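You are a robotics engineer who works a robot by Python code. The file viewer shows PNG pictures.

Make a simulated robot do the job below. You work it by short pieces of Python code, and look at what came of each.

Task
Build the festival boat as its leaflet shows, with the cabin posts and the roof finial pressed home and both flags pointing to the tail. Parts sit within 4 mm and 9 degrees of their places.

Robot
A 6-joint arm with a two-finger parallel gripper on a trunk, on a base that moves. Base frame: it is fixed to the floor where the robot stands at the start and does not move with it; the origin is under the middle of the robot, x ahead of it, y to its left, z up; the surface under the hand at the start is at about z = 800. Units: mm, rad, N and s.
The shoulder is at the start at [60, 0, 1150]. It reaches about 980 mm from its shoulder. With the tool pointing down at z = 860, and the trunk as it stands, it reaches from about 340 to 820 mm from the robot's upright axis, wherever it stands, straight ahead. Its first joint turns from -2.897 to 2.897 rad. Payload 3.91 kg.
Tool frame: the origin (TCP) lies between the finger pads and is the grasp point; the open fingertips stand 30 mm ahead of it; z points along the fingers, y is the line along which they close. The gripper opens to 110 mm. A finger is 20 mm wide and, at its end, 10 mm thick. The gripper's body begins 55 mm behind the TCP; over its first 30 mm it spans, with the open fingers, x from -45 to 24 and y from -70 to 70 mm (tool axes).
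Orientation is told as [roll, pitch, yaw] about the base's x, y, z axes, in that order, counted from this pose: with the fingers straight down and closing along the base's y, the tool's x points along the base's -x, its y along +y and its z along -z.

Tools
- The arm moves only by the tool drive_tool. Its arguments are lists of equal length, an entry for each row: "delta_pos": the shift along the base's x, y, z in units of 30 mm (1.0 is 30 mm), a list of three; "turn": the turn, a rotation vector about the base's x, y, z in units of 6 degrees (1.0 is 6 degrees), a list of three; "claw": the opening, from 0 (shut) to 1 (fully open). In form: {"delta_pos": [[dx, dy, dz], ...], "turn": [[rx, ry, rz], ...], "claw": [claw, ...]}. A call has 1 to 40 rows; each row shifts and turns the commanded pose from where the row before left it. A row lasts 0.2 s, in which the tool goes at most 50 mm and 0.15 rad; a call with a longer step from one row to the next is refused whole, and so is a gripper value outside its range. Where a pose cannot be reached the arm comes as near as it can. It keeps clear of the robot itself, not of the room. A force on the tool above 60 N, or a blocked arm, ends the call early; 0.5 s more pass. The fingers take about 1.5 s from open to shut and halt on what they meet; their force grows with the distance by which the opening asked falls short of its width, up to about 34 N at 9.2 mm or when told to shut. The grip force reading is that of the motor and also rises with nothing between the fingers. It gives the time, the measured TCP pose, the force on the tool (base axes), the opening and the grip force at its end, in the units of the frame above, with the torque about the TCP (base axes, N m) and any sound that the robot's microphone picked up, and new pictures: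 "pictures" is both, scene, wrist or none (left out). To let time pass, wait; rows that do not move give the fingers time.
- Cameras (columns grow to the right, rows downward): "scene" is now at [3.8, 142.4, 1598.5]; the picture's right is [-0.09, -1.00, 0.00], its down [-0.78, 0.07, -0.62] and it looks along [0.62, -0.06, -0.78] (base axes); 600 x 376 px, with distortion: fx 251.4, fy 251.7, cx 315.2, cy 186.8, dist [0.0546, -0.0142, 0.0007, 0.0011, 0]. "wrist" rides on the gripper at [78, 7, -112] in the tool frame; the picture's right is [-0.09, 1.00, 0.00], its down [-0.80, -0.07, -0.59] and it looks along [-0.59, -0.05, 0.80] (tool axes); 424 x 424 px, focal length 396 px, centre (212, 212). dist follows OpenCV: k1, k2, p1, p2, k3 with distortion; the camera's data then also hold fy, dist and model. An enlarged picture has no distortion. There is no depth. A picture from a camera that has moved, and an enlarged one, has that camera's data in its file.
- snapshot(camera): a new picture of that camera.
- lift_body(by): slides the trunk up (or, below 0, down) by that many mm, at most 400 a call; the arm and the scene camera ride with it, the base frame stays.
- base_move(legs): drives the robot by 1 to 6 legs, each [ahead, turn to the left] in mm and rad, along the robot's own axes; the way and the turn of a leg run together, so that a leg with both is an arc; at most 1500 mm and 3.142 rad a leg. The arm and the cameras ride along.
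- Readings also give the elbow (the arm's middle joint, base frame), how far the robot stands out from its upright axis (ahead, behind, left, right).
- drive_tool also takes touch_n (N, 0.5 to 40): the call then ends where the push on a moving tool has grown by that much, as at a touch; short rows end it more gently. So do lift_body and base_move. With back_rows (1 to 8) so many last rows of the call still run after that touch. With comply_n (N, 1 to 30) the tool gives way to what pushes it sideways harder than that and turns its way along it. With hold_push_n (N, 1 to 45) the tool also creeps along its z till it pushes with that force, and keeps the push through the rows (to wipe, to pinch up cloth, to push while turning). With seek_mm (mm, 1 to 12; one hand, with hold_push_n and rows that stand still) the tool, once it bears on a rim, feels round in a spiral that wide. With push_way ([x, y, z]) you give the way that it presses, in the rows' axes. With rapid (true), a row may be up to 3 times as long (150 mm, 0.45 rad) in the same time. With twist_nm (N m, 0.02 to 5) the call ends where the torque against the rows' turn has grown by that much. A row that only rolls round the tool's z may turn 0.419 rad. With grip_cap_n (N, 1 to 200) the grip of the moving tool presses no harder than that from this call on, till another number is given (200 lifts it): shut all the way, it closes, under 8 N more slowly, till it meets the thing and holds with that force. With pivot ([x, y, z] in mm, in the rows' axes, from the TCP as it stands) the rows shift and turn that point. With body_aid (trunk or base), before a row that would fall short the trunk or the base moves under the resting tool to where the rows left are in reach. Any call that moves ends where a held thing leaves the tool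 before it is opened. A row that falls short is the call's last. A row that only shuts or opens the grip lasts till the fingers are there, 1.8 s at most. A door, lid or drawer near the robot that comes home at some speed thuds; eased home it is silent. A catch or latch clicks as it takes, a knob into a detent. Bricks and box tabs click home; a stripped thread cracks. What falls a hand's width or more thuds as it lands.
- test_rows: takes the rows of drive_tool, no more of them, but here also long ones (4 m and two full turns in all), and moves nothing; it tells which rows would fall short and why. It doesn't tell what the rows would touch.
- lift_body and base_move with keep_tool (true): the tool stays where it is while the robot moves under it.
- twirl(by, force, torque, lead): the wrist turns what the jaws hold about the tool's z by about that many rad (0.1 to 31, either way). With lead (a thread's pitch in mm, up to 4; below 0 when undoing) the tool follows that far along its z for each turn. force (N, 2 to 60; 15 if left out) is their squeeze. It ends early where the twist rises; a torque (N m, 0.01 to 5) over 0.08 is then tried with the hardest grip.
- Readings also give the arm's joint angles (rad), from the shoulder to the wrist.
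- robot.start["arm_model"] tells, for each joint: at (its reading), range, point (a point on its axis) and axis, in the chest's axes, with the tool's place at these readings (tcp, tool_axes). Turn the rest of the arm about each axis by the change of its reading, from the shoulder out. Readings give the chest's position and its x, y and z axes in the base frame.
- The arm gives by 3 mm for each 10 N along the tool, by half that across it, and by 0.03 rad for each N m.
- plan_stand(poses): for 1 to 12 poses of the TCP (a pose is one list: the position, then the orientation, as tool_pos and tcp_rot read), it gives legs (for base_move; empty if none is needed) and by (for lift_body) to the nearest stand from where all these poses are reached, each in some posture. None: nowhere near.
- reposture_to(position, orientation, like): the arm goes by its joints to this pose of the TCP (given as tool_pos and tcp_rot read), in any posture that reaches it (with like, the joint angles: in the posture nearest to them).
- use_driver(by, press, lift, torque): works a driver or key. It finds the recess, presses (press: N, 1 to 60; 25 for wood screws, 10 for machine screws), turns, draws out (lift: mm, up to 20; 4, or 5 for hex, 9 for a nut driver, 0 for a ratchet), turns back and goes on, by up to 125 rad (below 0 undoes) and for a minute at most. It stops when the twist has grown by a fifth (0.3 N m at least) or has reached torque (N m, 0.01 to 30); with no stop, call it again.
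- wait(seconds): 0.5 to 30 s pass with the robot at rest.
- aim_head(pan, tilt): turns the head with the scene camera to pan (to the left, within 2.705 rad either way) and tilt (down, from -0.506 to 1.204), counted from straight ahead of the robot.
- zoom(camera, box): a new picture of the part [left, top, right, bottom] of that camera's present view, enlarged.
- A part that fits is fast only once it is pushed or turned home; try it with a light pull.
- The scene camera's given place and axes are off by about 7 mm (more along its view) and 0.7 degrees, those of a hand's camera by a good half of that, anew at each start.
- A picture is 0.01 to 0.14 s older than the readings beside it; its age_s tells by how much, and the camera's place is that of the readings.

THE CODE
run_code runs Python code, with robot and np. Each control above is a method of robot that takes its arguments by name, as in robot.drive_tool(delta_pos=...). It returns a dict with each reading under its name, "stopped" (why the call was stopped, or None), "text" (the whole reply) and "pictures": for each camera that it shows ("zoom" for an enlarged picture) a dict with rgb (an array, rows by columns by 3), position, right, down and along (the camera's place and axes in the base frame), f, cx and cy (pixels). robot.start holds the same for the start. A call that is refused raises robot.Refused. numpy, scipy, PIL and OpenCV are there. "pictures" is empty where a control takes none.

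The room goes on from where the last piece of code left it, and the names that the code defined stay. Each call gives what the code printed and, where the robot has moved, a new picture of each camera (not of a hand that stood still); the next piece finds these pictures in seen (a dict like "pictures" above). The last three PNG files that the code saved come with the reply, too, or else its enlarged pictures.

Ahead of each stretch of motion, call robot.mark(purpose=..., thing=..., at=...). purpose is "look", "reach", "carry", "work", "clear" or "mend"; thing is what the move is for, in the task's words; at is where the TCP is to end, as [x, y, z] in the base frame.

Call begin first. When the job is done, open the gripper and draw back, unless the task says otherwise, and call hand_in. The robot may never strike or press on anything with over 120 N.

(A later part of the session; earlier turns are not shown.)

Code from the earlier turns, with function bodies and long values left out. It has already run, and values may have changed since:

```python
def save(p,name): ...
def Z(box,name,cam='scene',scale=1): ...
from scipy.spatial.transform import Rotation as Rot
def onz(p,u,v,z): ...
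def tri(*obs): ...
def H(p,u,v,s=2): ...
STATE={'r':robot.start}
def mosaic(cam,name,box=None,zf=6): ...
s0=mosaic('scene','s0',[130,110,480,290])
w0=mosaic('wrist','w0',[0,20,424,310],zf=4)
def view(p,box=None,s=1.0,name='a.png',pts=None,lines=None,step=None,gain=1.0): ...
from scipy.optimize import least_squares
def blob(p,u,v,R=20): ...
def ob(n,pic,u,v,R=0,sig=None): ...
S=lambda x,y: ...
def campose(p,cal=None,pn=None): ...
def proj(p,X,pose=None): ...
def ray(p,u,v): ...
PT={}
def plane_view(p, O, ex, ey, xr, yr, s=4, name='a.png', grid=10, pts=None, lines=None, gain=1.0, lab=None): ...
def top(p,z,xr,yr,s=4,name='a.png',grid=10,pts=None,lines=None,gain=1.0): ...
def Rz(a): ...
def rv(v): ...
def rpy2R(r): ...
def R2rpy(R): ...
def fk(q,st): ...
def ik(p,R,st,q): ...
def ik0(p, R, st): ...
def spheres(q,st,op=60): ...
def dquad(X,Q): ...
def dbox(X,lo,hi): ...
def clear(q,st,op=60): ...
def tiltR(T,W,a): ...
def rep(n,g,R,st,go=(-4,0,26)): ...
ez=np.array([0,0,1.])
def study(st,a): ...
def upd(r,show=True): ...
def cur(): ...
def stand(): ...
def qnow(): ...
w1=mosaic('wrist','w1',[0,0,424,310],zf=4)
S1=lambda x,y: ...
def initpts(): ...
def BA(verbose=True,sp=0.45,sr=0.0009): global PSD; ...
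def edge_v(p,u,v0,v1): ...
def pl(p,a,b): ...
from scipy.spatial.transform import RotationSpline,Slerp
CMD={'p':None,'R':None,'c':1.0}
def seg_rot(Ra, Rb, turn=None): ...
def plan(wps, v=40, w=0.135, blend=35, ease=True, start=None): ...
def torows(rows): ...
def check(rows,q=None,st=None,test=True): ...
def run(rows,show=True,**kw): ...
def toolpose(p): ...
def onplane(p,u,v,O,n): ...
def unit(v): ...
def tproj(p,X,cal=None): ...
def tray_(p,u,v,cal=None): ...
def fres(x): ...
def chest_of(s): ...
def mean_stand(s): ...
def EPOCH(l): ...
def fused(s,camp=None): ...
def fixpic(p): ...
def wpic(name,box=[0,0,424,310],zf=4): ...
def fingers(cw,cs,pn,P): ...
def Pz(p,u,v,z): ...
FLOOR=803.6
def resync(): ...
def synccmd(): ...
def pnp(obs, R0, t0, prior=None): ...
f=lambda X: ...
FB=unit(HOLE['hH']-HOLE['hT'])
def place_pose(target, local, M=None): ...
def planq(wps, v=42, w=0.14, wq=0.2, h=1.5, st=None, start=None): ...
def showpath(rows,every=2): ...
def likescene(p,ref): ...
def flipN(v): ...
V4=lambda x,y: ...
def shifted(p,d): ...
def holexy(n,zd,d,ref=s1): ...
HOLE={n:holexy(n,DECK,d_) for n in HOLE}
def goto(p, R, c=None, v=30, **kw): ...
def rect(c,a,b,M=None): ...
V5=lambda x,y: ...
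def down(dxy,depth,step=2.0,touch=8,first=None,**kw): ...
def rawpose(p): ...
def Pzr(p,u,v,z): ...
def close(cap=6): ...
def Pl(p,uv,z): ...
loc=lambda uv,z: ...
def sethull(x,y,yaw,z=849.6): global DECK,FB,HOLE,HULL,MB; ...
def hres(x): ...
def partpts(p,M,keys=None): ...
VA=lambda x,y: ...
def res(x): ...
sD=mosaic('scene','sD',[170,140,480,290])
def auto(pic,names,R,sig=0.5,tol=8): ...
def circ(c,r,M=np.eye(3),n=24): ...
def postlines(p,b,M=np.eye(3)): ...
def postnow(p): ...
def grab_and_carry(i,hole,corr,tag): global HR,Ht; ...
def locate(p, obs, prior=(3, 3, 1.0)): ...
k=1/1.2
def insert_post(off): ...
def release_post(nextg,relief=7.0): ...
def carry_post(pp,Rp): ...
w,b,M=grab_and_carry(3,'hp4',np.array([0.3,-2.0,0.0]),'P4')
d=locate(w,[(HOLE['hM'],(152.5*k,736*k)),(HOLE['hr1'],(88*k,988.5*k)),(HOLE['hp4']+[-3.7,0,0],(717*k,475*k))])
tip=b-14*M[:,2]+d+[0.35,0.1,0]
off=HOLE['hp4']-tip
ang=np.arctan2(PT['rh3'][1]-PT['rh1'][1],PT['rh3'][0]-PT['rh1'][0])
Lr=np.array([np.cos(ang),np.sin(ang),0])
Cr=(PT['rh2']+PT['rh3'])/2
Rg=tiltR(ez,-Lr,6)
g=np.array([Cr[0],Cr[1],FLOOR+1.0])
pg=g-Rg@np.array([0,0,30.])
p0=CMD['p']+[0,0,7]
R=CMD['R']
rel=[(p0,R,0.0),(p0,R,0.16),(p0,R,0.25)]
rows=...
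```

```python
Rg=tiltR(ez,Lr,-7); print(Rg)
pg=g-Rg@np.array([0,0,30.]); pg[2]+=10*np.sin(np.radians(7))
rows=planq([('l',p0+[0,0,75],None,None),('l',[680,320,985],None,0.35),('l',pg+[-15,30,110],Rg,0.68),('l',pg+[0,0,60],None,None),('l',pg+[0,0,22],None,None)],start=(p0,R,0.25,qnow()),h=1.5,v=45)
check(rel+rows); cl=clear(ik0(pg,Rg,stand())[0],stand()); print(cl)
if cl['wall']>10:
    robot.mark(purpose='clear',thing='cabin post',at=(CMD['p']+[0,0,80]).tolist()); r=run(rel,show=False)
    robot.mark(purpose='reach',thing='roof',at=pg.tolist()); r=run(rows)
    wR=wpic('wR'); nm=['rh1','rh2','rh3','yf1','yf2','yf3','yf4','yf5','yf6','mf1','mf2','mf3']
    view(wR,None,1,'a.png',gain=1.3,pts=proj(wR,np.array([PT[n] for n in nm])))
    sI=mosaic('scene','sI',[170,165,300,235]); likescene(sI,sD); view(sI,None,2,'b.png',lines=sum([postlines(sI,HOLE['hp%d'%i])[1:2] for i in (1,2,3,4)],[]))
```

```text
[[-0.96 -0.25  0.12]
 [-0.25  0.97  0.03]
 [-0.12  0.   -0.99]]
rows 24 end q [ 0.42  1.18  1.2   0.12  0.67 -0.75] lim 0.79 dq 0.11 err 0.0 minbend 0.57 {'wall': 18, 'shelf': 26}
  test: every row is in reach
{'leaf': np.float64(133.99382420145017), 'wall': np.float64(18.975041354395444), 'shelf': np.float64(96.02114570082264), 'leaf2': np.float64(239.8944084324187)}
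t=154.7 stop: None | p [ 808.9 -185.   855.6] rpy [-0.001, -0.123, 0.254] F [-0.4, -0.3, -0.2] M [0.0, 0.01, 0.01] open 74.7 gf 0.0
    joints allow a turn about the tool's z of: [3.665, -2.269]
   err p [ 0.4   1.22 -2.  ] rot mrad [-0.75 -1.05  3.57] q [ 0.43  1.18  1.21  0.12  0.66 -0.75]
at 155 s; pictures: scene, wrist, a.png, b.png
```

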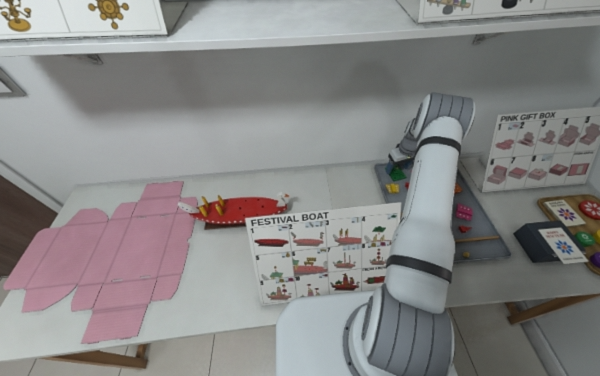

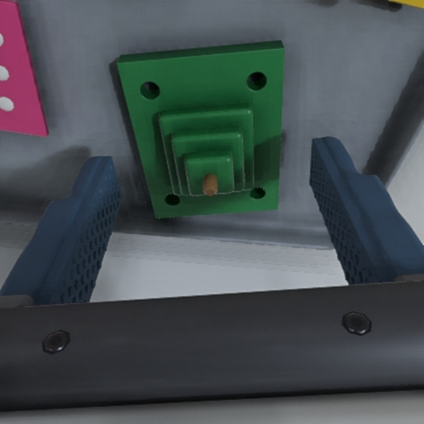

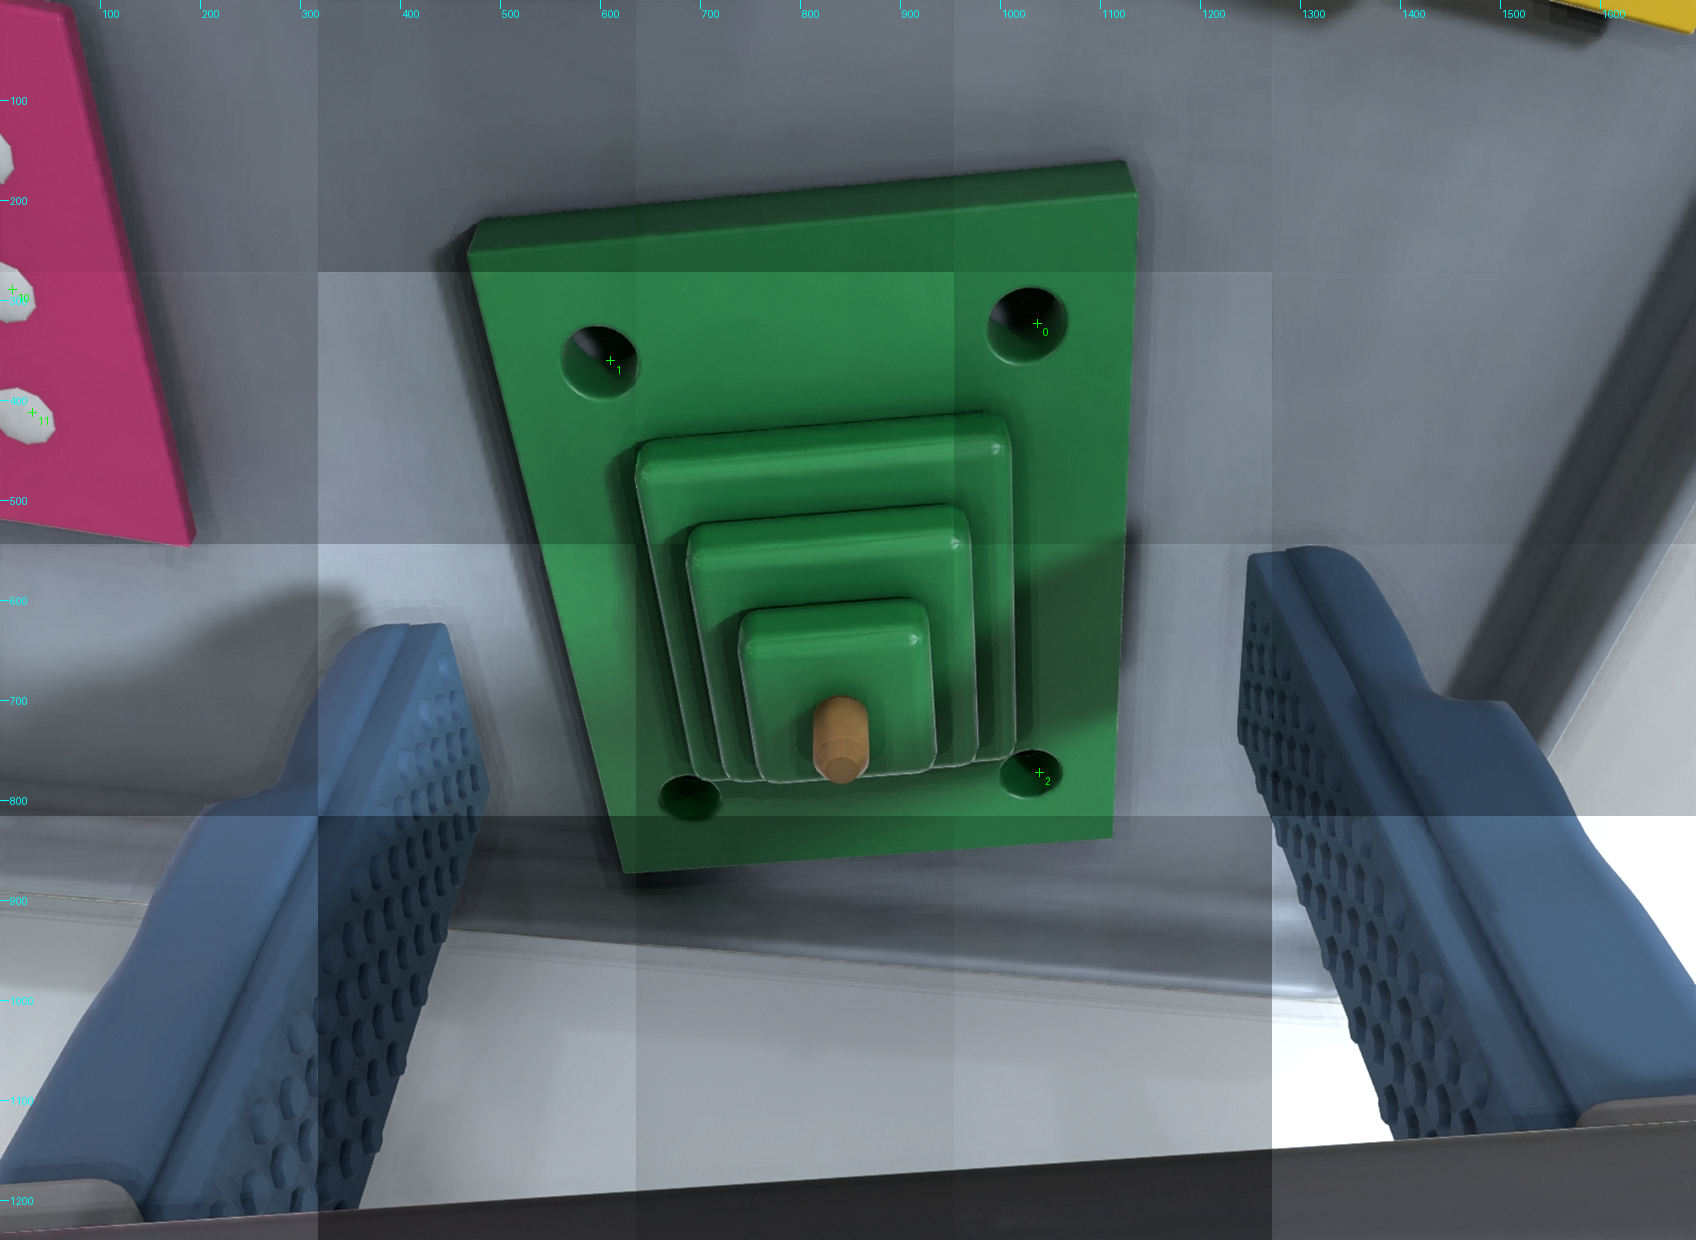

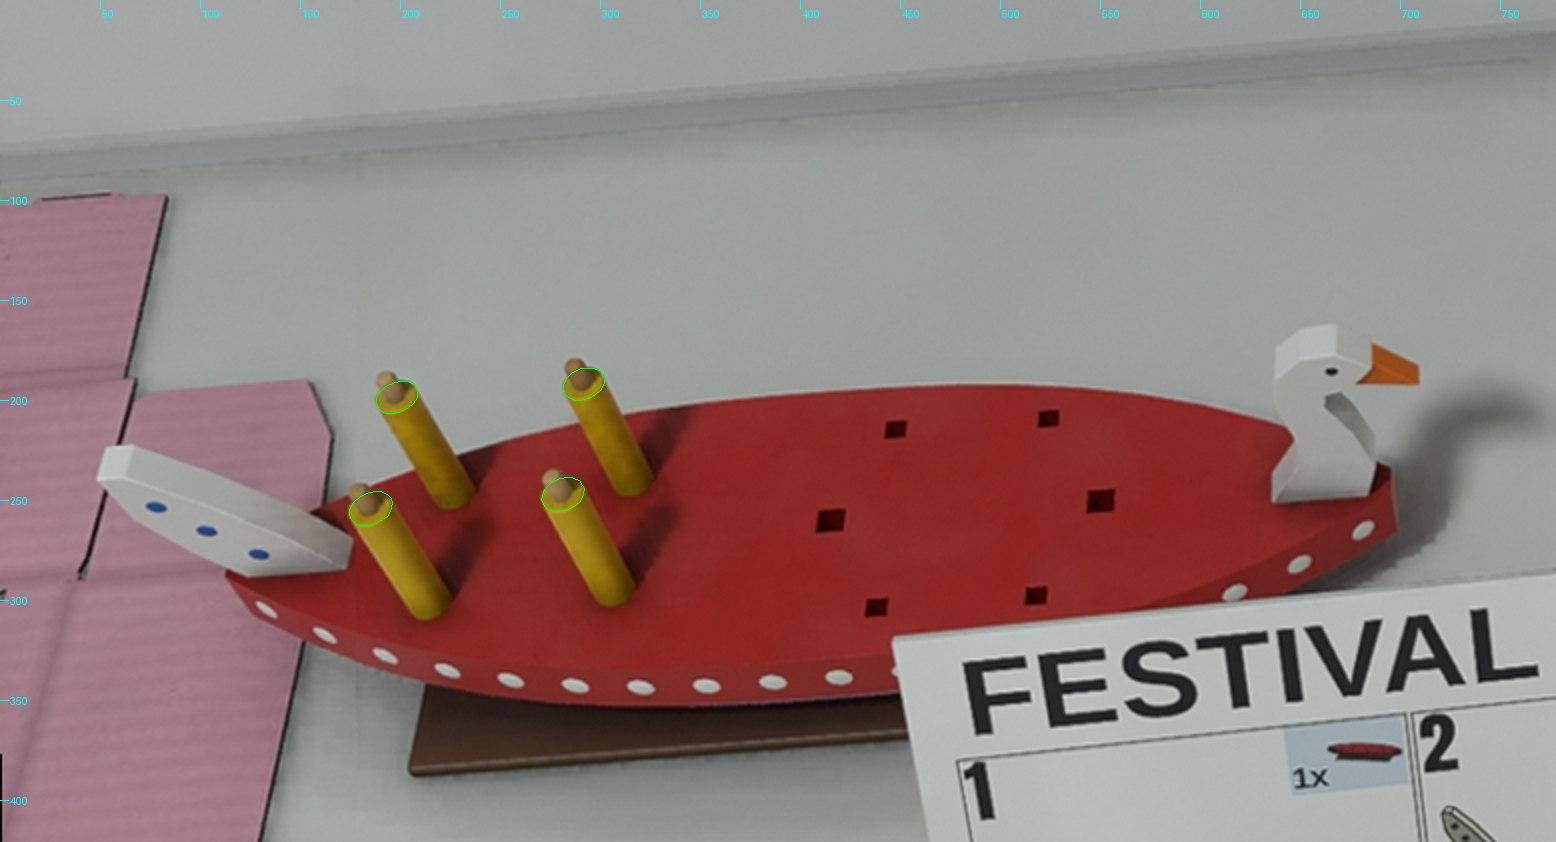

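```python
rh4=PT['rh2']+PT['rh3']-PT['rh1']
d=locate(wR,[(PT['rh1'],(1027,326)),(PT['rh2'],(600,362)),(PT['rh3'],(1031,773.5)),(rh4,(689.5,798))],prior=(3,3,1.5))
print('roof peg',tri((wR,841,768),(w1,759,1045),(sD,1360,169)))
def gorel(p,R,d=0,c=None,v=12):
    pt,Rt=fused(STATE['r']); dp=np.array(p)-(pt+d); return plan([(CMD['p']+dp,R@Rt.T@CMD['R'],c)],v=v)
r=run(gorel(pg,Rg,d),touch_n=4); print(fused(r)[0]+d-pg)
r=close(cap=8)
wS=wpic('wS',[80,20,350,270]); view(wS,None,1.2,'a.png',gain=1.3)
```

```text
locate [-0.34  0.96 -0.01] rms 0.24 sd [0.22 0.09 0.36]
roof peg (array([ 814.93, -185.82,  835.02]), [1.21, 1.31, 0.17])
t=155.9 stop: None | p [ 810.2 -187.3  835.7] rpy [-0.001, -0.123, 0.254] F [-0.1, 0.0, -0.7] M [0.02, 0.04, 0.01] open 74.7 gf 0.1
    joints allow a turn about the tool's z of: [3.665, -2.269]
   err p [ 1.1   0.25 -1.3 ] rot mrad [-1.8  -2.86  6.34] q [ 0.43  1.22  1.18  0.12  0.65 -0.76]
[0.68 0.02 0.94]
t=158.0 stop: None | p [ 810.5 -187.3  835.6] rpy [-0.001, -0.121, 0.254] F [-0.5, -0.2, -0.9] M [0.03, -0.03, -0.02] open 58.8 gf 33.7
    mean force: [0.09, -0.31, 0.15] / joints allow a turn about the tool's z of: [3.665, -2.269]
   err p [ 1.4   0.25 -1.4 ] rot mrad [-2.29 -0.92  6.34] q [ 0.43  1.22  1.18  0.12  0.65 -0.76]
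at 158 s; pictures: scene, wrist, a.png
```

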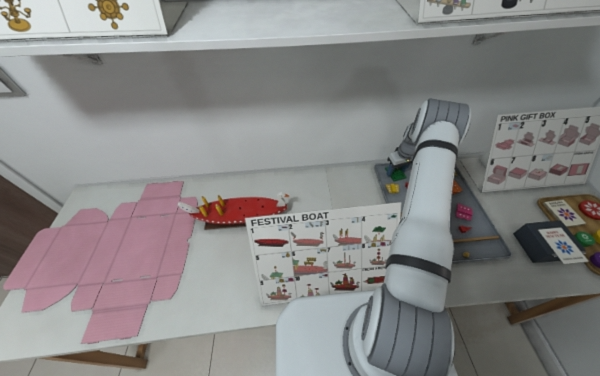

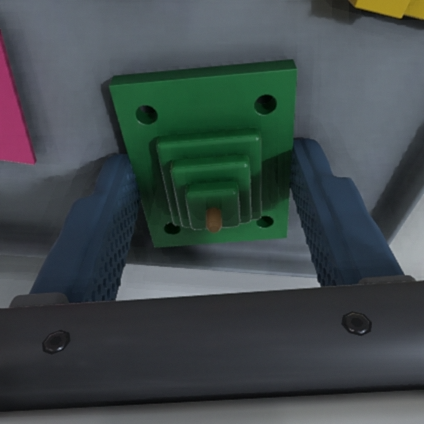

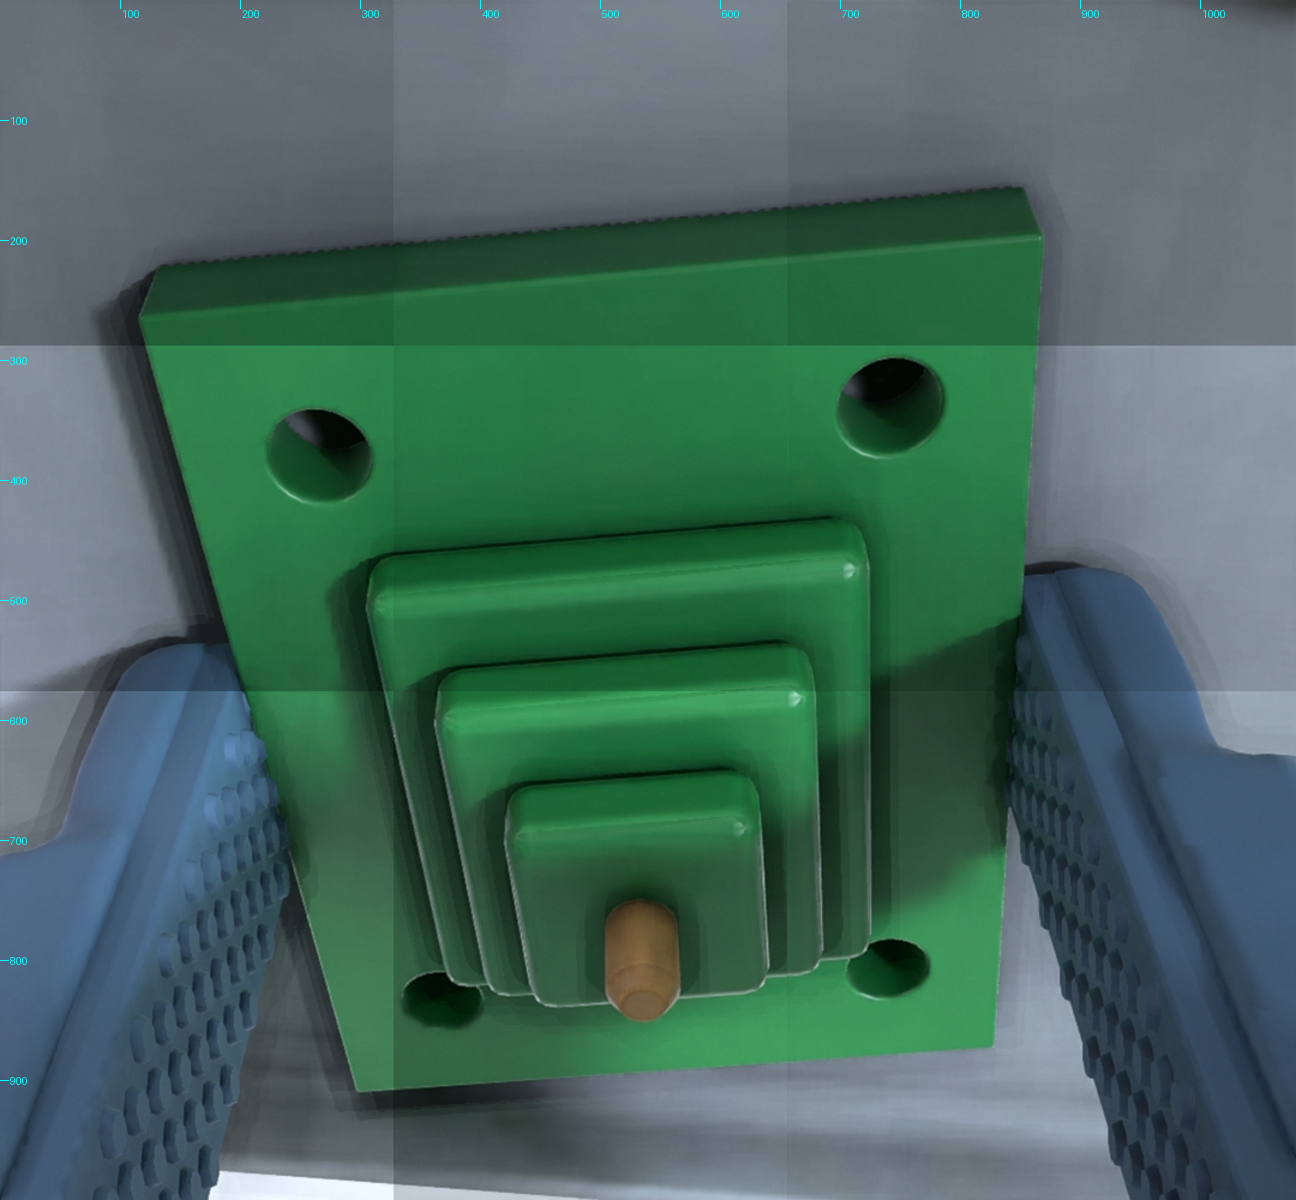

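```python
def camraw(p): return lambda X:proj(p,X,rawpose(p))
Mr=np.c_[Lr,np.cross(ez,Lr),ez]; TH=7.8
RM=dict(a=(-27.5,20,TH),b=(-27.5,-20,TH),c=(27.5,20,TH),d=(27.5,-20,TH))
uvs=dict(a=(890.5,407.5),b=(320,456),c=(888,968),d=(442,999.5))
R_,t_=pnp([(camraw(wS),RM[n],np.array(uvs[n])*k,1) for n in RM],Mr,np.array([*Cr[:2],FLOOR]),prior=np.array([5,5,5,.5,.5,5]))
print(t_,np.degrees(Rot.from_matrix(R_@Mr.T).as_rotvec()))
pt,Rt=wS['tool']; HR=Rt.T@R_; Ht=Rt.T@(t_-pt)
for uv in [(140,316),(1042,237),(358,1092),(993,1046)]: print(R_.T@(Pzr(wS,uv[0]*k,uv[1]*k,t_[2]+TH)-t_))
zz=np.arange(25,45,.1); e=np.linalg.norm(camraw(wS)(t_+zz[:,None]*R_[:,2])-np.array([643,1004])*k,axis=1); print('peg top',zz[e.argmin()],e.min())
e=np.linalg.norm(camraw(wS)(t_+zz[:,None]*R_[:,2]-2.5*R_[:,0])-np.array([641,899])*k,axis=1); print('peg foot',zz[e.argmin()],e.min())
resync()
BIAS=np.array([1.3,-0.8,0])
CAB=sum(HOLE['hp%d'%i] for i in (1,2,3,4))/4; MR=np.c_[-FB,np.cross(ez,-FB),ez]
pp,Rp=place_pose(CAB+BIAS+[0,0,52+10+6],[0,0,0],MR)
p0=CMD['p']
rows=planq([('l',p0+[-3,0,50],None,None),('l',[760,-60,960],Slerp([0,1],Rot.from_matrix([CMD['R'],Rp]))(0.15).as_matrix(),None),('l',[670,290,1000],Slerp([0,1],Rot.from_matrix([CMD['R'],Rp]))(0.7).as_matrix(),None),('l',pp+[0,-20,40],Rp,None),('l',pp,None,None)],h=1.6,v=42)
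check(rows); showpath(rows)
```

```text
pnp rms 0.29 sd mm [0.18 0.06 0.24] deg [0.19 0.17 0.09]
[ 812.33 -186.6   803.32] [-0.   0.2  0.1]
[-38.83 -29.86   7.69]
[-38.66  29.79   7.64]
[ 38.87 -29.83   7.96]
[38.57 29.79  7.9 ]
peg top 36.90000000000017 0.2589834149803583
peg foot 28.900000000000055 2.4144307597753185
rows 22 end q [-0.73  0.98  1.32  0.13  0.76 -0.92] lim 0.69 dq 0.11 err 0.0 minbend 0.52 {'wall': 18, 'shelf': 30}
  test: every row is in reach
[ 809. -187.  849.] [ 0.12  0.03 -0.99] [-0.96 -0.25 -0.12] 0.0
[ 794. -154.  906.] [ 0.12  0.04 -0.99] [-0.95 -0.3  -0.12] 0.0
[769. -85. 945.] [ 0.11  0.05 -0.99] [-0.91 -0.4  -0.12] 0.0
[747.  -9. 966.] [ 0.1   0.06 -0.99] [-0.84 -0.53 -0.12] 0.0
[726.  70. 975.] [ 0.09  0.08 -0.99] [-0.74 -0.66 -0.12] 0.0
[706. 150. 984.] [ 0.08  0.1  -0.99] [-0.62 -0.77 -0.12] 0.0
[685. 230. 993.] [ 0.06  0.11 -0.99] [-0.49 -0.86 -0.12] 0.0
[669. 311. 999.] [ 0.04  0.12 -0.99] [-0.34 -0.93 -0.12] 0.0
[662. 394. 996.] [ 0.03  0.12 -0.99] [-0.21 -0.97 -0.12] 0.0
[656. 476. 992.] [ 0.01  0.12 -0.99] [-0.07 -0.99 -0.12] 0.0
[652. 536. 963.] [ 0.    0.12 -0.99] [ 0.01 -0.99 -0.12] 0.0
at 158 s; pictures: scene, wrist
```

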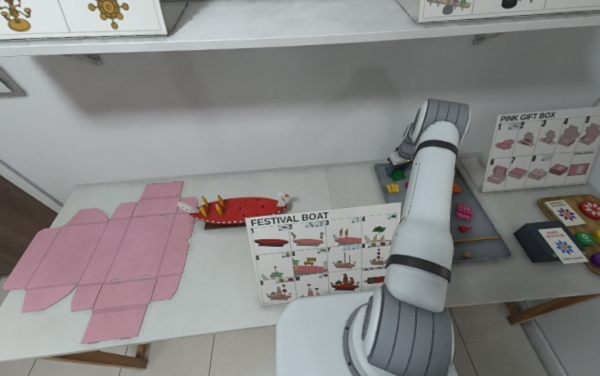

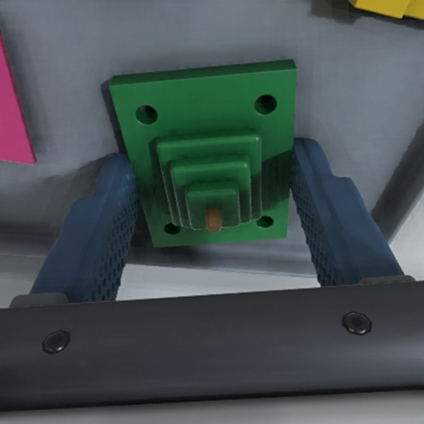

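```python
robot.mark(purpose='carry',thing='roof',at=(pp-[0,0,16]).tolist())
r=run(rows)
wT=wpic('wT',[30,0,390,270]); b,M=postnow(wT)
L=[proj(wT,circ(b+M@np.array(v),3.6,M)) for v in RM.values()]+[proj(wT,circ(HOLE['hp%d'%i],6)) for i in (2,4)]+[proj(wT,rect(HOLE['hM'],4.2,4.2))]
view(wT,None,1.1,'a.png',gain=1.2,lines=L)
sJ=mosaic('scene','sJ',[170,165,280,235]); likescene(sJ,sD); c=proj(sJ,CAB)[0]; view(sJ,[c[0]-140,c[1]-150,c[0]+110,c[1]+70],4,'b.png',step=20)
```

```text
t=162.9 stop: None | p [651.7 542.1 951.8] rpy [0.003, -0.132, 1.576] F [-1.0, 0.5, -0.3] M [0.01, 0.03, 0.01] open 58.8 gf 33.4
    joints allow a turn about the tool's z of: [3.84, -2.094]
   err p [-0.32 -0.39  1.26] rot mrad [ 6.69  5.53 -4.76] q [-0.73  0.98  1.33  0.14  0.75 -0.93]
at 163 s; pictures: scene, wrist, a.png, b.png
```

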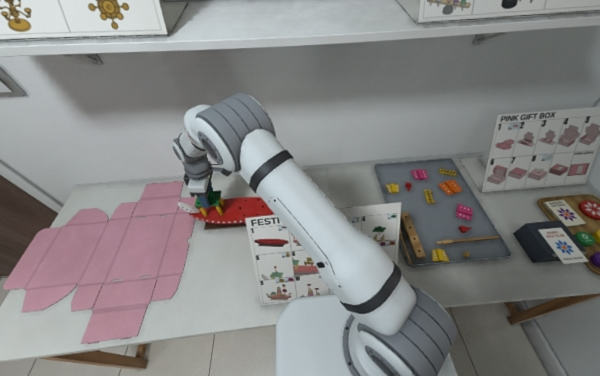

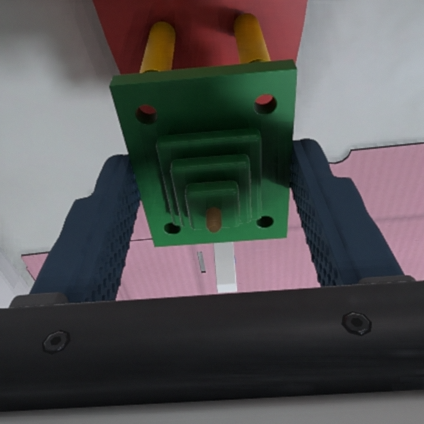

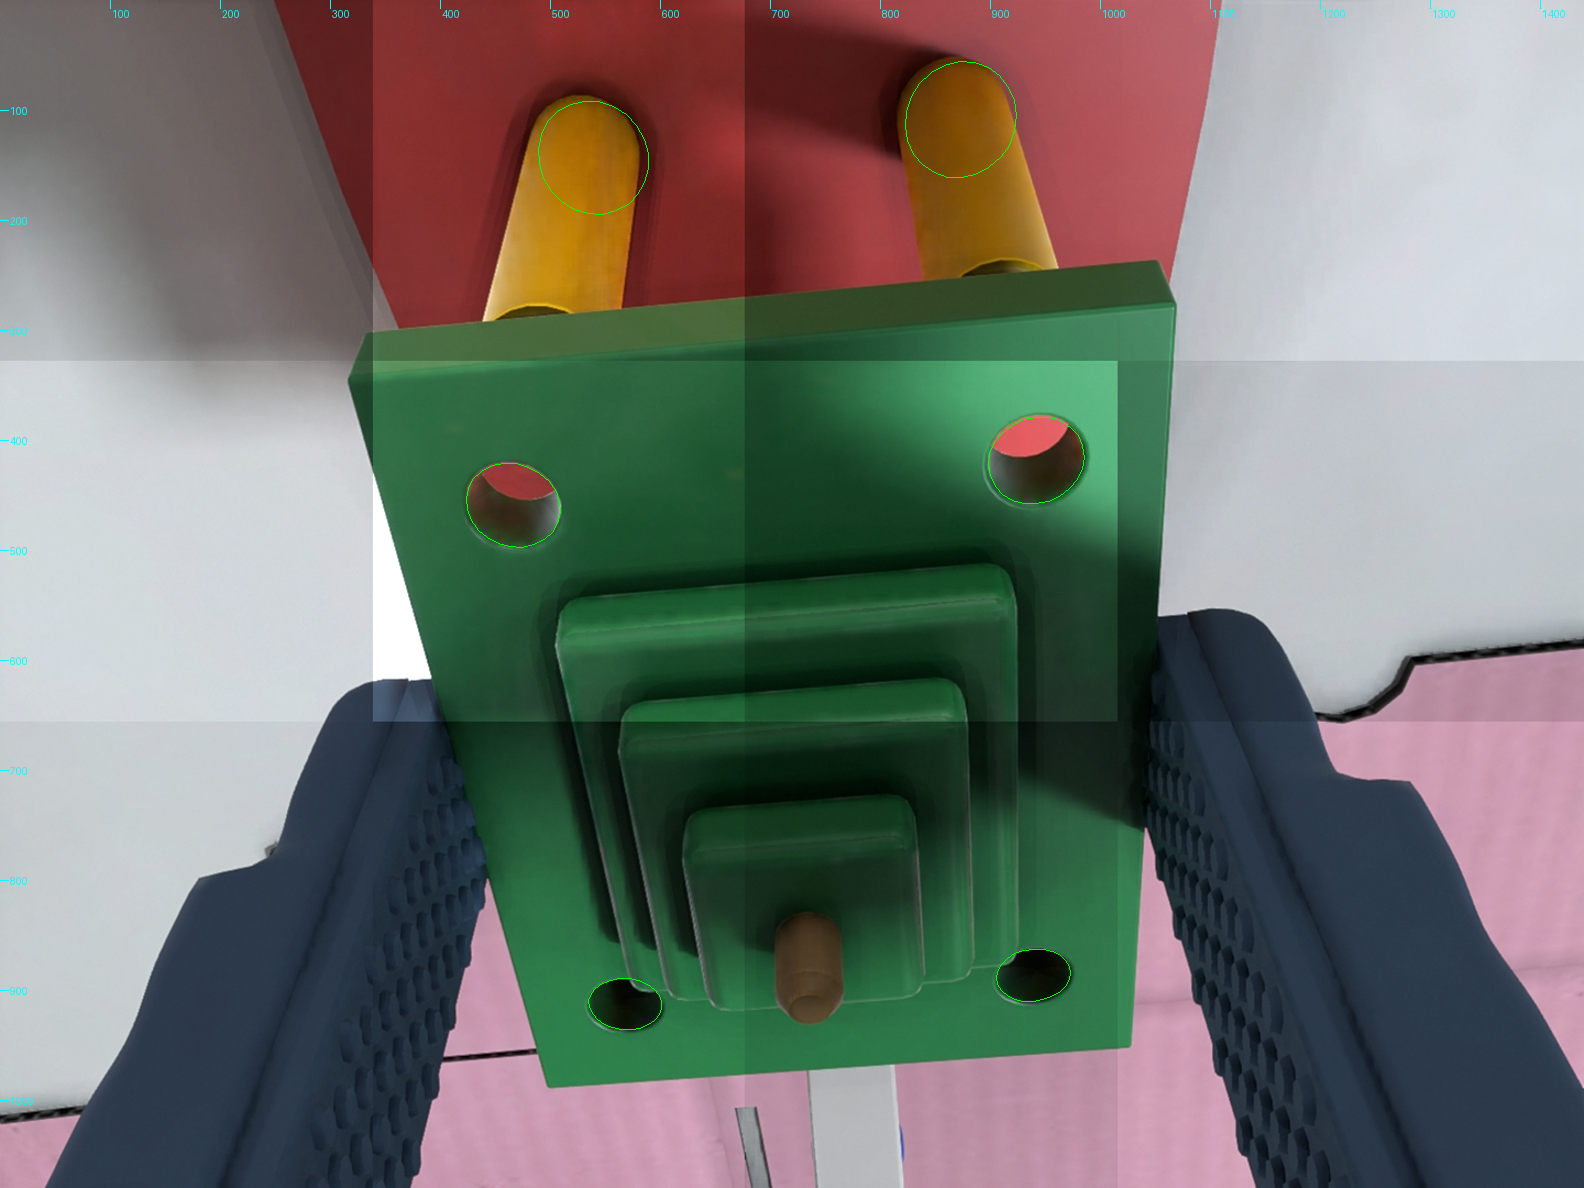

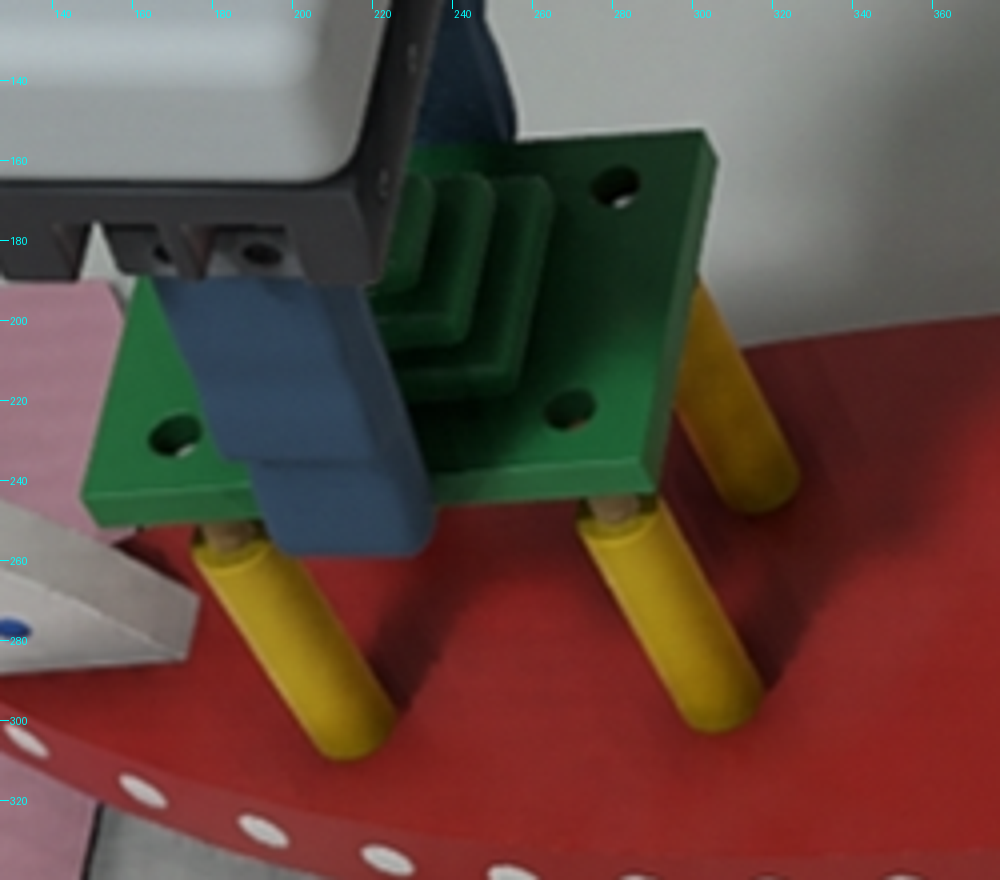

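```python
k1=1/1.1
def cdist(p,pose,c,r_,uv):
    # signed pixel distance of uv from the projected circle
    Q=proj(p,circ(c,r_,n=180),pose); i=np.linalg.norm(Q-uv,axis=1).argmin(); n=unit(Q[i]-Q.mean(0)); return (uv-Q[i])@n
def cyl(p,pose,c,r_,uv):
    o,R=pose; d=R@np.array([(uv[0]-p['cx'])/p['f'],(uv[1]-p['cy'])/p['f'],1]); n=unit(np.cross(d,ez)); return (abs((c-o)@n)-r_)*10
o,Rc=rawpose(wT)
VJ=lambda x,y:np.array([int(c[0]-140)+x/4,int(c[1]-150)+y/4])
dS=np.mean([np.array(blob(sJ,*proj(sJ,PT[n])[0],R=9))-proj(sJ,PT[n])[0] for n in ('hd1','hd2','hd3','hd4')]+[np.array(blob(sJ,*proj(sJ,HOLE['hM'])[0],R=15))-proj(sJ,HOLE['hM'])[0]],0); print('scene shift',dS)
def res(x):
    pose=(o+x[:3],Rc); e=[]
    for n,top_,sides,base in [('hp2',(535,304),[(483,320),(622,308)],(582,95)),('hp4',(1003,259),[(925,279),(1058,268)],(955,56))]:
        e.append(cdist(wT,pose,HOLE[n]+[0,0,52],5.9,np.array(top_)*k1)/2); e.append(cdist(wT,pose,HOLE[n]+[0,0,0.3],6,np.array(base)*k1)/3)
        e+=[cyl(wT,pose,HOLE[n],6,np.array(s_)*k1)/2 for s_ in sides]
    for n,uv in dict(b=(615,187),a=(570,410),c=(175,436)).items():
        e+=list((proj(sJ,b+x[:3]+M@np.array(RM[n]))[0]+dS-VJ(*uv))/0.5)
    return np.array(e)
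s=least_squares(res,np.zeros(3),diff_step=1e-2,x_scale=1,jac='3-point') if False else None
from scipy.optimize import minimize
s=minimize(lambda x:(res(x)**2).sum(),np.array([-.5,.5,0.1]),method='Nelder-Mead',options=dict(initial_simplex=np.array([[0,0,0],[1,0,0],[0,1,0],[0,0,1.]]))); print(s.x,res(s.x))
off=CAB+[0,0,52]-(b+s.x); print(off,np.degrees(Rot.from_matrix(MR@M.T).as_rotvec()))
```

```text
scene shift [-0.08  0.89]
[-0.79  0.34  1.01] [ 0.5   0.29  0.78 -0.29 -0.09  0.21 -0.94 -0.27 -0.53  0.33 -0.83  0.1  -0.3  -0.19]
[ -0.06   1.07 -17.75] [-0.36 -0.34  0.27]
at 163 s; pictures: none, as the robot has not moved
```

```python
def seat(off,dR=None,pivot=None,extra=0.8,step=2.0,touch=7,first=3.0):
    p=CMD['p'].copy();R=CMD['R'];off=np.array(off,float)
    if dR is not None:
        pt=fused(STATE['r'])[0]; off=off+(dR-np.eye(3))@(pt-pivot); R=dR@R
    depth=-off[2]+extra
    zs=np.linspace(first,depth,int(np.ceil((depth-first)/step))+1)
    rows=[(p+[off[0],off[1],-z],R,CMD['c']) for z in zs]
    p0=fused(STATE['r'])[0]; r=run(rows,touch_n=touch); p1=fused(r)[0]
    if r['stopped']: CMD['p']=np.array([rows[0][0][0],rows[0][0][1],p[2]+p1[2]-p0[2]]); CMD['R']=R
    print('   moved',p1-p0,'wanted',off); return r
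r=seat(off,MR@M.T,b)
wU=wpic('wU',[30,0,390,270]); view(wU,None,0.8,'a.png',gain=1.2)
sK=mosaic('scene','sK',[170,165,280,235]); likescene(sK,sD); view(sK,[c[0]-140,c[1]-150,c[0]+110,c[1]+70],4,'b.png',step=20)
```

```text
t=165.0 stop: None | p [650.6 543.5 934.3] rpy [-0.003, -0.125, 1.575] F [-0.2, 0.3, 2.5] M [0.0, 0.1, 0.0] open 58.8 gf 33.8
    joints allow a turn about the tool's z of: [3.84, -2.094]
   err p [-1.18 -0.27  2.29] rot mrad [  6.12   5.49 -11.19] q [-0.73  1.01  1.32  0.13  0.73 -0.92]
   moved [ -0.7    1.32 -17.46] wanted [ -0.25   1.28 -17.73]
at 165 s; pictures: scene, wrist, a.png, b.png
```

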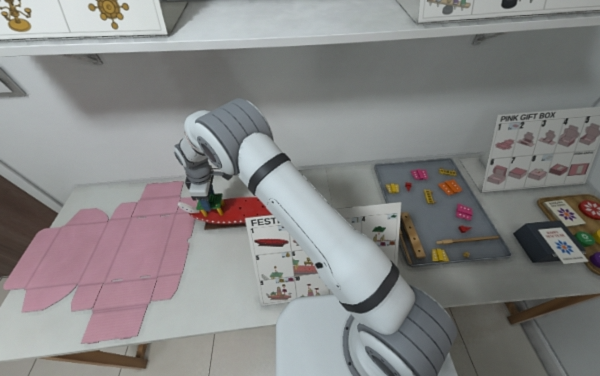

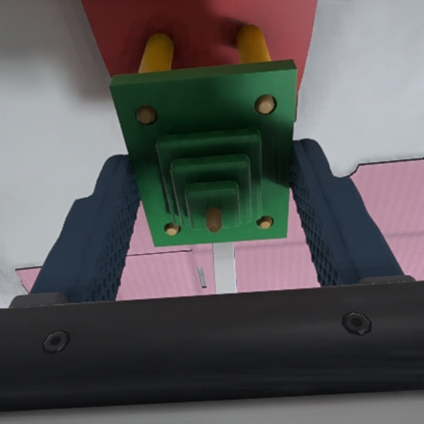

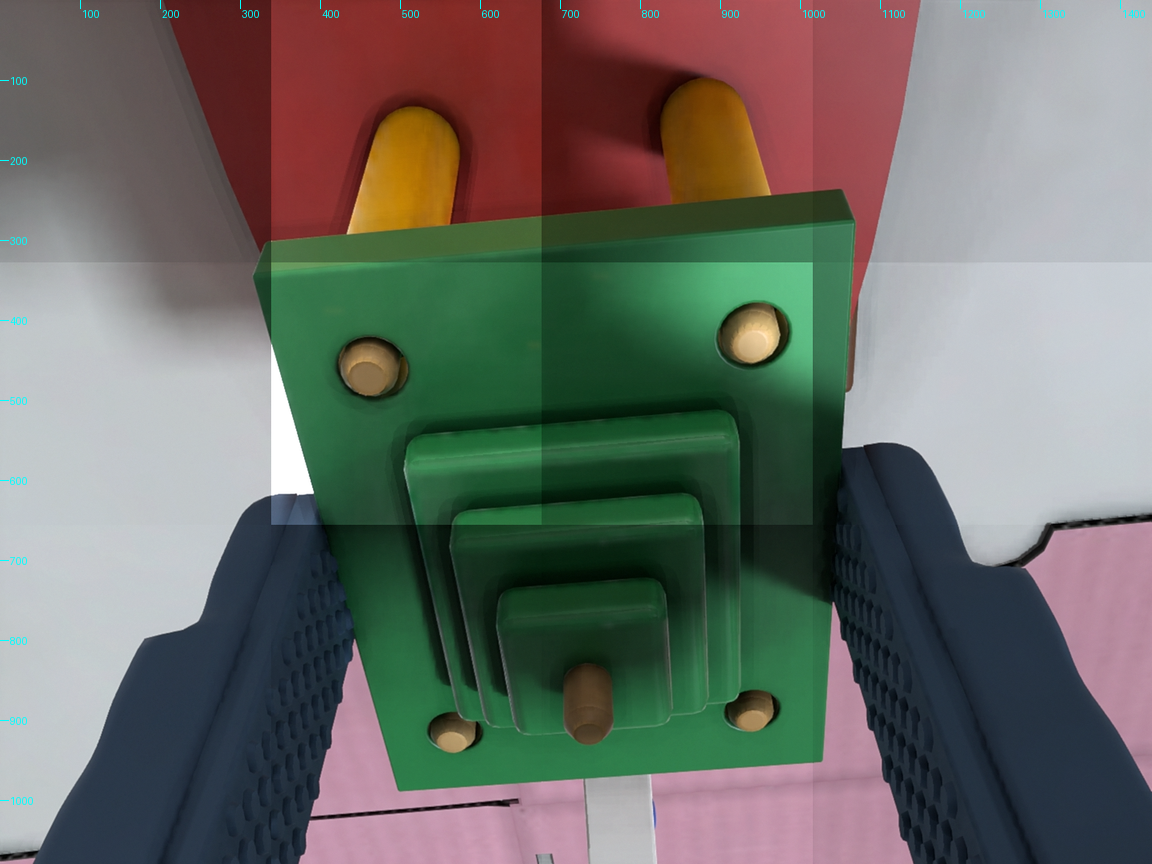

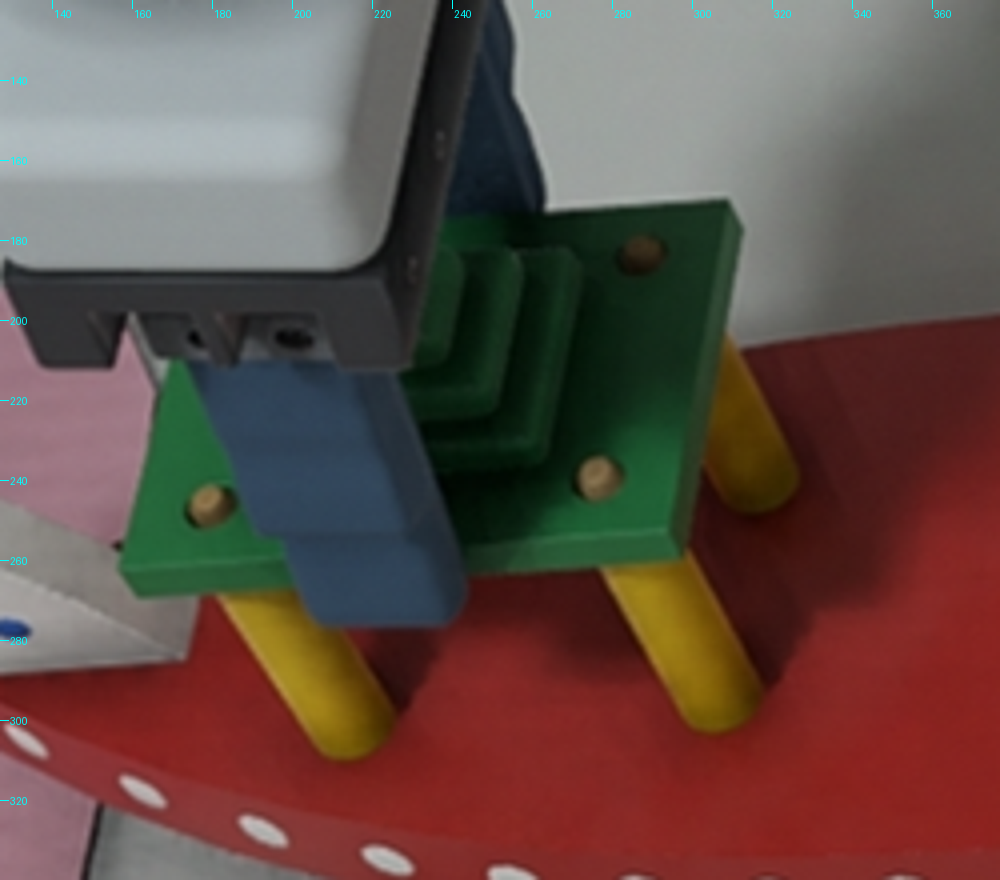

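```python
sL=mosaic('scene','sL',[400,160,510,280]); likescene(sL,sD); view(sL,None,2,'a.png',gain=1.2)
print(PT['fintip'],PSD['fintip'])
c0=proj(s0,[430,-314,815])[0]; view(s0,[c0[0]-35,c0[1]-35,c0[0]+35,c0[1]+35],10,'b.png',gain=1.4,lines=[proj(s0,circ(np.array([PT['fintip'][0],PT['fintip'][1],z]),r_)) for z,r_ in [(812,9.5),(822,6)]])
c0=proj(w0,[430,-314,815])[0]; view(w0,[c0[0]-60,c0[1]-60,c0[0]+60,c0[1]+60],6,'c.png',gain=1.4,lines=[proj(w0,circ(np.array([PT['fintip'][0],PT['fintip'][1],z]),r_)) for z,r_ in [(812,9.5),(822,6)]])
```

```text
[ 426.85 -312.44  833.42] [1.47 2.08 4.11]
at 165 s; pictures: a.png, b.png, c.png
```

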